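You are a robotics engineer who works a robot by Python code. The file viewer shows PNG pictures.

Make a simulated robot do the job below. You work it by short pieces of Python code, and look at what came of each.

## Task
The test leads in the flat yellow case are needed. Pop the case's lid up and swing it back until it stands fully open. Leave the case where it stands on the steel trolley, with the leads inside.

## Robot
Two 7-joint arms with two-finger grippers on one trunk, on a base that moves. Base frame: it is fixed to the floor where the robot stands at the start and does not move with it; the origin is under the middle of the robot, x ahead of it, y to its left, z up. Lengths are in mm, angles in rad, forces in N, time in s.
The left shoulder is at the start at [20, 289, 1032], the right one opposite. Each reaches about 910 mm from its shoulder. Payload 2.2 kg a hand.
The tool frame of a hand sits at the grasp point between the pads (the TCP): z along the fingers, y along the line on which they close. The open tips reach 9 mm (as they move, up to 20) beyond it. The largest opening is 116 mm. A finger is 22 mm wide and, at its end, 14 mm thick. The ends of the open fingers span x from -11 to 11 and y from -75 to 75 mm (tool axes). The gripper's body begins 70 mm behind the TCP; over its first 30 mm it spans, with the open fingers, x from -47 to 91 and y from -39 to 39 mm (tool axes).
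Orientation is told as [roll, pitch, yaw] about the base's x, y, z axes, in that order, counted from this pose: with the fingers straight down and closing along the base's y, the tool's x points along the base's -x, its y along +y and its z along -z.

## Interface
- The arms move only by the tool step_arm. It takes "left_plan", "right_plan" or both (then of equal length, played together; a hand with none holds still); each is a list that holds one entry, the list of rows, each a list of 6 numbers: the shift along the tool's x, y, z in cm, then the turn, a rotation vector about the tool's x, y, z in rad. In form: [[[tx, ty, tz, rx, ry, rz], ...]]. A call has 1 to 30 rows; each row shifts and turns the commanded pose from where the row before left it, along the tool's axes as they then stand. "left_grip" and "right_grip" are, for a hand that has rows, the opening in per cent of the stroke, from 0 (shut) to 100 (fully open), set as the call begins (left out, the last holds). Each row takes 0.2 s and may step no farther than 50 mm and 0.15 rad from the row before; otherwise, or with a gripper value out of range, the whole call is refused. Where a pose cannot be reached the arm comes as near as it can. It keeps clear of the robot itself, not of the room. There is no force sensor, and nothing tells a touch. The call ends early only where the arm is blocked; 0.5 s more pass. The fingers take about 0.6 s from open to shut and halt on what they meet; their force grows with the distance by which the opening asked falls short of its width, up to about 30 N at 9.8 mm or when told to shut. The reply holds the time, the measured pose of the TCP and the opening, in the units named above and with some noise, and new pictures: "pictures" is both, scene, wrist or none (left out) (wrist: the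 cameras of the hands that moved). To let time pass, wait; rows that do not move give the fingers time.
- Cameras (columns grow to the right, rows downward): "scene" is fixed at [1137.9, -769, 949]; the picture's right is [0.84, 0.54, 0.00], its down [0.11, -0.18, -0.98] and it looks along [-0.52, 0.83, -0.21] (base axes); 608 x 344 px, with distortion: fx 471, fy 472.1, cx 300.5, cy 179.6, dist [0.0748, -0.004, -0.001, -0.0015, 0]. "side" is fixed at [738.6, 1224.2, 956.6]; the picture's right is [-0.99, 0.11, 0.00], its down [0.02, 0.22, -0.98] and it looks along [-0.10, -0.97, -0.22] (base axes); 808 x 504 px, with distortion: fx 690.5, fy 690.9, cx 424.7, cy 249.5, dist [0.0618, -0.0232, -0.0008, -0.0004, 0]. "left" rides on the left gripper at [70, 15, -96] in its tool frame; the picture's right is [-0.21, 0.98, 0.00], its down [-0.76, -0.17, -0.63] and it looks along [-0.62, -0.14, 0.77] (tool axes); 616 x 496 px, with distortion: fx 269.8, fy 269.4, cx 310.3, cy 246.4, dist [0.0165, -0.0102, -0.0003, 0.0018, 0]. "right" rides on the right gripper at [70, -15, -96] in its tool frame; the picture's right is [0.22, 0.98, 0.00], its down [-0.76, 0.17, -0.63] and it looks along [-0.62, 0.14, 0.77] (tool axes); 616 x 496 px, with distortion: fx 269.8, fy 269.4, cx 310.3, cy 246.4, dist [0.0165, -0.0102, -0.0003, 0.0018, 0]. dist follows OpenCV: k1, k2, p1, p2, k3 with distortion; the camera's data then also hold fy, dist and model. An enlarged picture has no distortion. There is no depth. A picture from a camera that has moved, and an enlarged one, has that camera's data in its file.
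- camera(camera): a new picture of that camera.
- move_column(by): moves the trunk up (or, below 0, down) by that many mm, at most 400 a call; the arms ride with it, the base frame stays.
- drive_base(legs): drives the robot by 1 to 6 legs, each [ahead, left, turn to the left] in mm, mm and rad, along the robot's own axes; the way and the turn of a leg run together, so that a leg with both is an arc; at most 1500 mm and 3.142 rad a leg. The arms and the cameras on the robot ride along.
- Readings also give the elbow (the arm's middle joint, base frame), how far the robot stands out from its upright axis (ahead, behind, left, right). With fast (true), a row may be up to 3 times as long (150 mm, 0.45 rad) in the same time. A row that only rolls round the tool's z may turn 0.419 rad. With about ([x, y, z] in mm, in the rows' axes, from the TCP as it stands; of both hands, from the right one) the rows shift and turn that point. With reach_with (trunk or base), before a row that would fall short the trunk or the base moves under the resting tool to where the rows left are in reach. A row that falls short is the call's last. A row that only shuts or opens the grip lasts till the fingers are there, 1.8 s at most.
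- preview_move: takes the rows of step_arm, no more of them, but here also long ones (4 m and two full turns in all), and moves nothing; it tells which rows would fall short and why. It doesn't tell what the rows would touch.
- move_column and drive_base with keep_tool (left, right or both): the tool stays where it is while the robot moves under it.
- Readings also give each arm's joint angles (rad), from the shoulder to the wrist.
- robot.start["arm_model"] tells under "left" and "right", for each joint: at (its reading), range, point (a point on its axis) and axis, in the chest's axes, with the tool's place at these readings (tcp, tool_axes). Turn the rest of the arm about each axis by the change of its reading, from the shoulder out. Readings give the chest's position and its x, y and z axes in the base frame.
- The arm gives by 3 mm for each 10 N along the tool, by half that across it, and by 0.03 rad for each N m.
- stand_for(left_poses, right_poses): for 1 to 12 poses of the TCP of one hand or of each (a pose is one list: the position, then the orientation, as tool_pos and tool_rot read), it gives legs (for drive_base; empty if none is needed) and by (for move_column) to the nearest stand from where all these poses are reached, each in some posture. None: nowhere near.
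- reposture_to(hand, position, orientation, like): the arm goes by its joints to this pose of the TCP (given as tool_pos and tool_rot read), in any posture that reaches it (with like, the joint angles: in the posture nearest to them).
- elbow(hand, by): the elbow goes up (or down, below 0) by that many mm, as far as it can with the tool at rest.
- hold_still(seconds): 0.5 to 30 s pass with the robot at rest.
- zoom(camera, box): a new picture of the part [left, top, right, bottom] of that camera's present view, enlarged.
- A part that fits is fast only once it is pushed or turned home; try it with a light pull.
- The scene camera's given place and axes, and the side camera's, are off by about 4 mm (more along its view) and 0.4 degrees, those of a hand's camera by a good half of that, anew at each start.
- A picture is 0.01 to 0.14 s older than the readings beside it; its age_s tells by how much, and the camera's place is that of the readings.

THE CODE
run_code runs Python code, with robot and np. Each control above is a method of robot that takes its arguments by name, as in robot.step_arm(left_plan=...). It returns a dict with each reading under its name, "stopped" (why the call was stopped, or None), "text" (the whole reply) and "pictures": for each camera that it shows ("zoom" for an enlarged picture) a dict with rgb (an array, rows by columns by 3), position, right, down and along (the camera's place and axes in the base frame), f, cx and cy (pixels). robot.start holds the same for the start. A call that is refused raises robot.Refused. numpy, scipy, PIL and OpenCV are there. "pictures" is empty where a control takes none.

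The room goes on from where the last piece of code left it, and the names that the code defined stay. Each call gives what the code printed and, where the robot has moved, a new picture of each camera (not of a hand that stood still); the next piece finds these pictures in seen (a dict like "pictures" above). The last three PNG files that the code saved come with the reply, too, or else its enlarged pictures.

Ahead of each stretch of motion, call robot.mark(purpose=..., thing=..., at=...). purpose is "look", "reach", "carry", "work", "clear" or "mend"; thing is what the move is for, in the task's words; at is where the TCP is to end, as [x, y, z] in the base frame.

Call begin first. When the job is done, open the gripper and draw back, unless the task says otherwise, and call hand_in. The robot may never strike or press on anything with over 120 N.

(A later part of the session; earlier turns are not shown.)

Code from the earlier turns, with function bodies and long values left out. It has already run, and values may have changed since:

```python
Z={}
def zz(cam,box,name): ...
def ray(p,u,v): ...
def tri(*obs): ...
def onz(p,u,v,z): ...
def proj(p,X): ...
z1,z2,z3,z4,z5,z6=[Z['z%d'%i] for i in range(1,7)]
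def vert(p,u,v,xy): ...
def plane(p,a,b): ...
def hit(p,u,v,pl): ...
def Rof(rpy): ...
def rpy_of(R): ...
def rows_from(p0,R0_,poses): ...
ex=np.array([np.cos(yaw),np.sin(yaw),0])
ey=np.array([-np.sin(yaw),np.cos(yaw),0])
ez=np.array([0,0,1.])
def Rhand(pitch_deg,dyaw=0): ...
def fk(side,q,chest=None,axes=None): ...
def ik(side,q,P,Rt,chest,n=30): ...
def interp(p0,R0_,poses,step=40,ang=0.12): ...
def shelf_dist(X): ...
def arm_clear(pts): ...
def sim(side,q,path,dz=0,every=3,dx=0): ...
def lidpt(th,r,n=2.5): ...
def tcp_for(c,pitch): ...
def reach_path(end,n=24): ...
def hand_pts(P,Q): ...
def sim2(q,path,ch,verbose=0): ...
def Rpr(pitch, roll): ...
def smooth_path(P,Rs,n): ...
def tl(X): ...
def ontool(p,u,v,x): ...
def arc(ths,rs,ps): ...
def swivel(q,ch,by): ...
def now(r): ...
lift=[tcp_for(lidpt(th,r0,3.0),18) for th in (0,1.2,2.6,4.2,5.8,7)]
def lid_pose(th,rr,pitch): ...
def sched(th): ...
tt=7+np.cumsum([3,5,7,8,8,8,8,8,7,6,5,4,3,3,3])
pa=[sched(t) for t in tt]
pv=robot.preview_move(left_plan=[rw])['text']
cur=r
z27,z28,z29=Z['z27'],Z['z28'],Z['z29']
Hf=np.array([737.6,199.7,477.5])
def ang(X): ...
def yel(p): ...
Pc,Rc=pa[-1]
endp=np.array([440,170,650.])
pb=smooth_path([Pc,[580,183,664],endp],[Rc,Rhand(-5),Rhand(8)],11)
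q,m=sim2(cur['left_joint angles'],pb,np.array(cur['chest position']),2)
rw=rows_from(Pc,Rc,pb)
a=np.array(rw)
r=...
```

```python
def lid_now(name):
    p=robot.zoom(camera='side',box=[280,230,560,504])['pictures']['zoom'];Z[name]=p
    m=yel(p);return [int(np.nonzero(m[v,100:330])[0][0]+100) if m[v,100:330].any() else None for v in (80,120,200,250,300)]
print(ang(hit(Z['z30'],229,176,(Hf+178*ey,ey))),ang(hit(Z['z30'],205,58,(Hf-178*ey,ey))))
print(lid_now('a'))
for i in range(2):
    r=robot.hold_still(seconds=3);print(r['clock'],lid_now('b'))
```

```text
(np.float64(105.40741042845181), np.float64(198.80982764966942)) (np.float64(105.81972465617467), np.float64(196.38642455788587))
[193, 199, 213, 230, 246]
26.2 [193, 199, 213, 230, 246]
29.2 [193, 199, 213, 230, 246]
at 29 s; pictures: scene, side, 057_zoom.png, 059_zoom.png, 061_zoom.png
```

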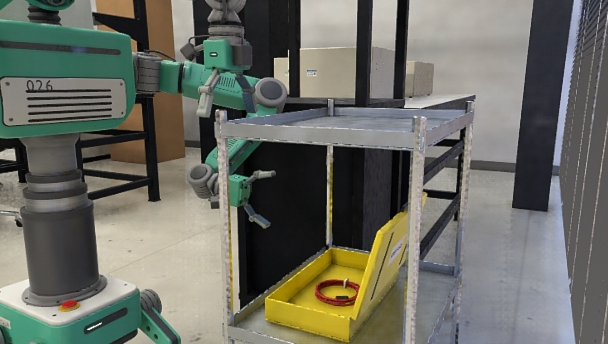

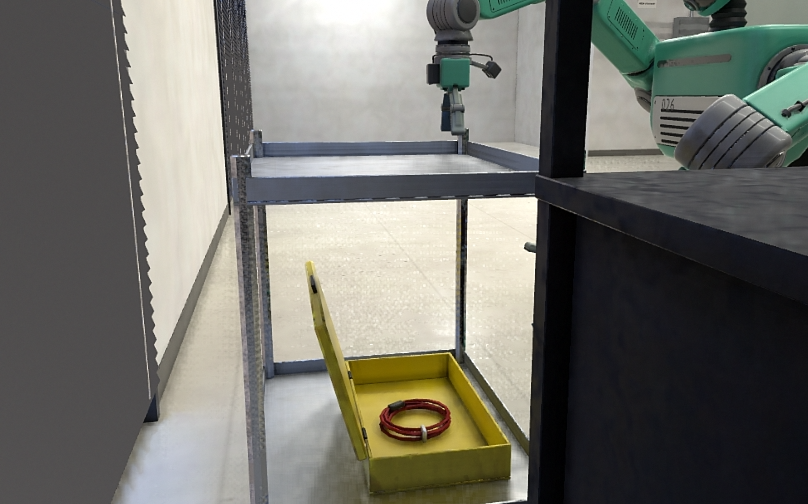

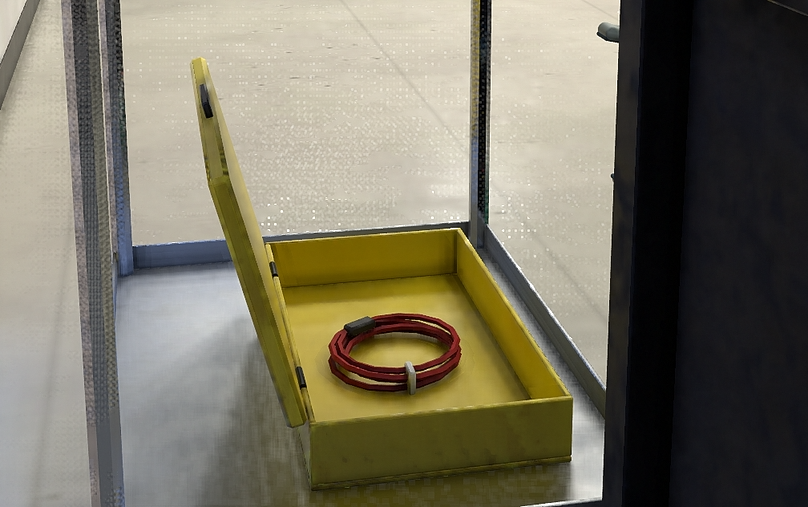

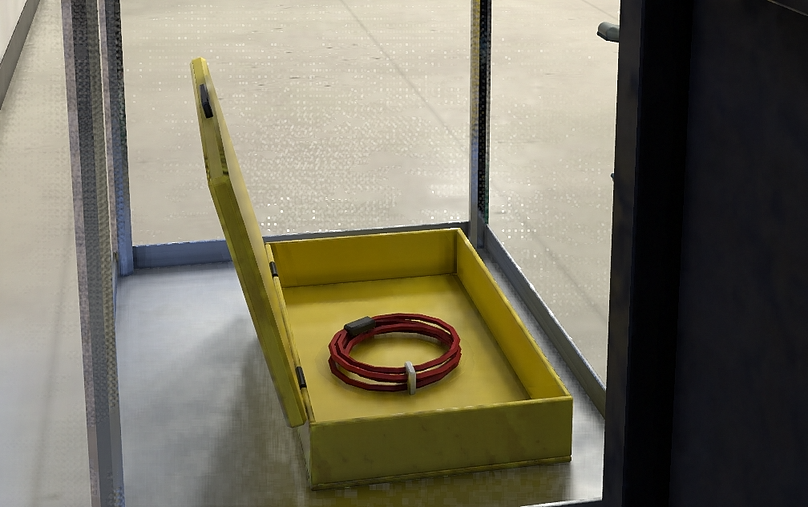

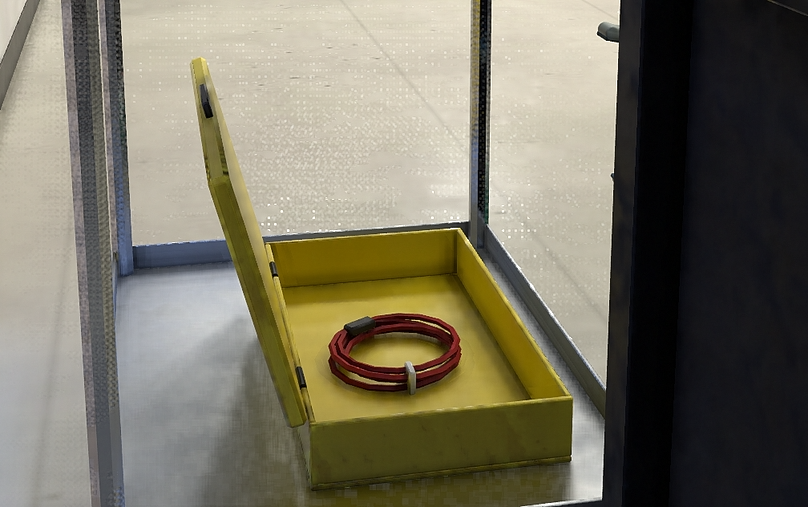

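Request:
hand_in()

```text
Handed in.
```

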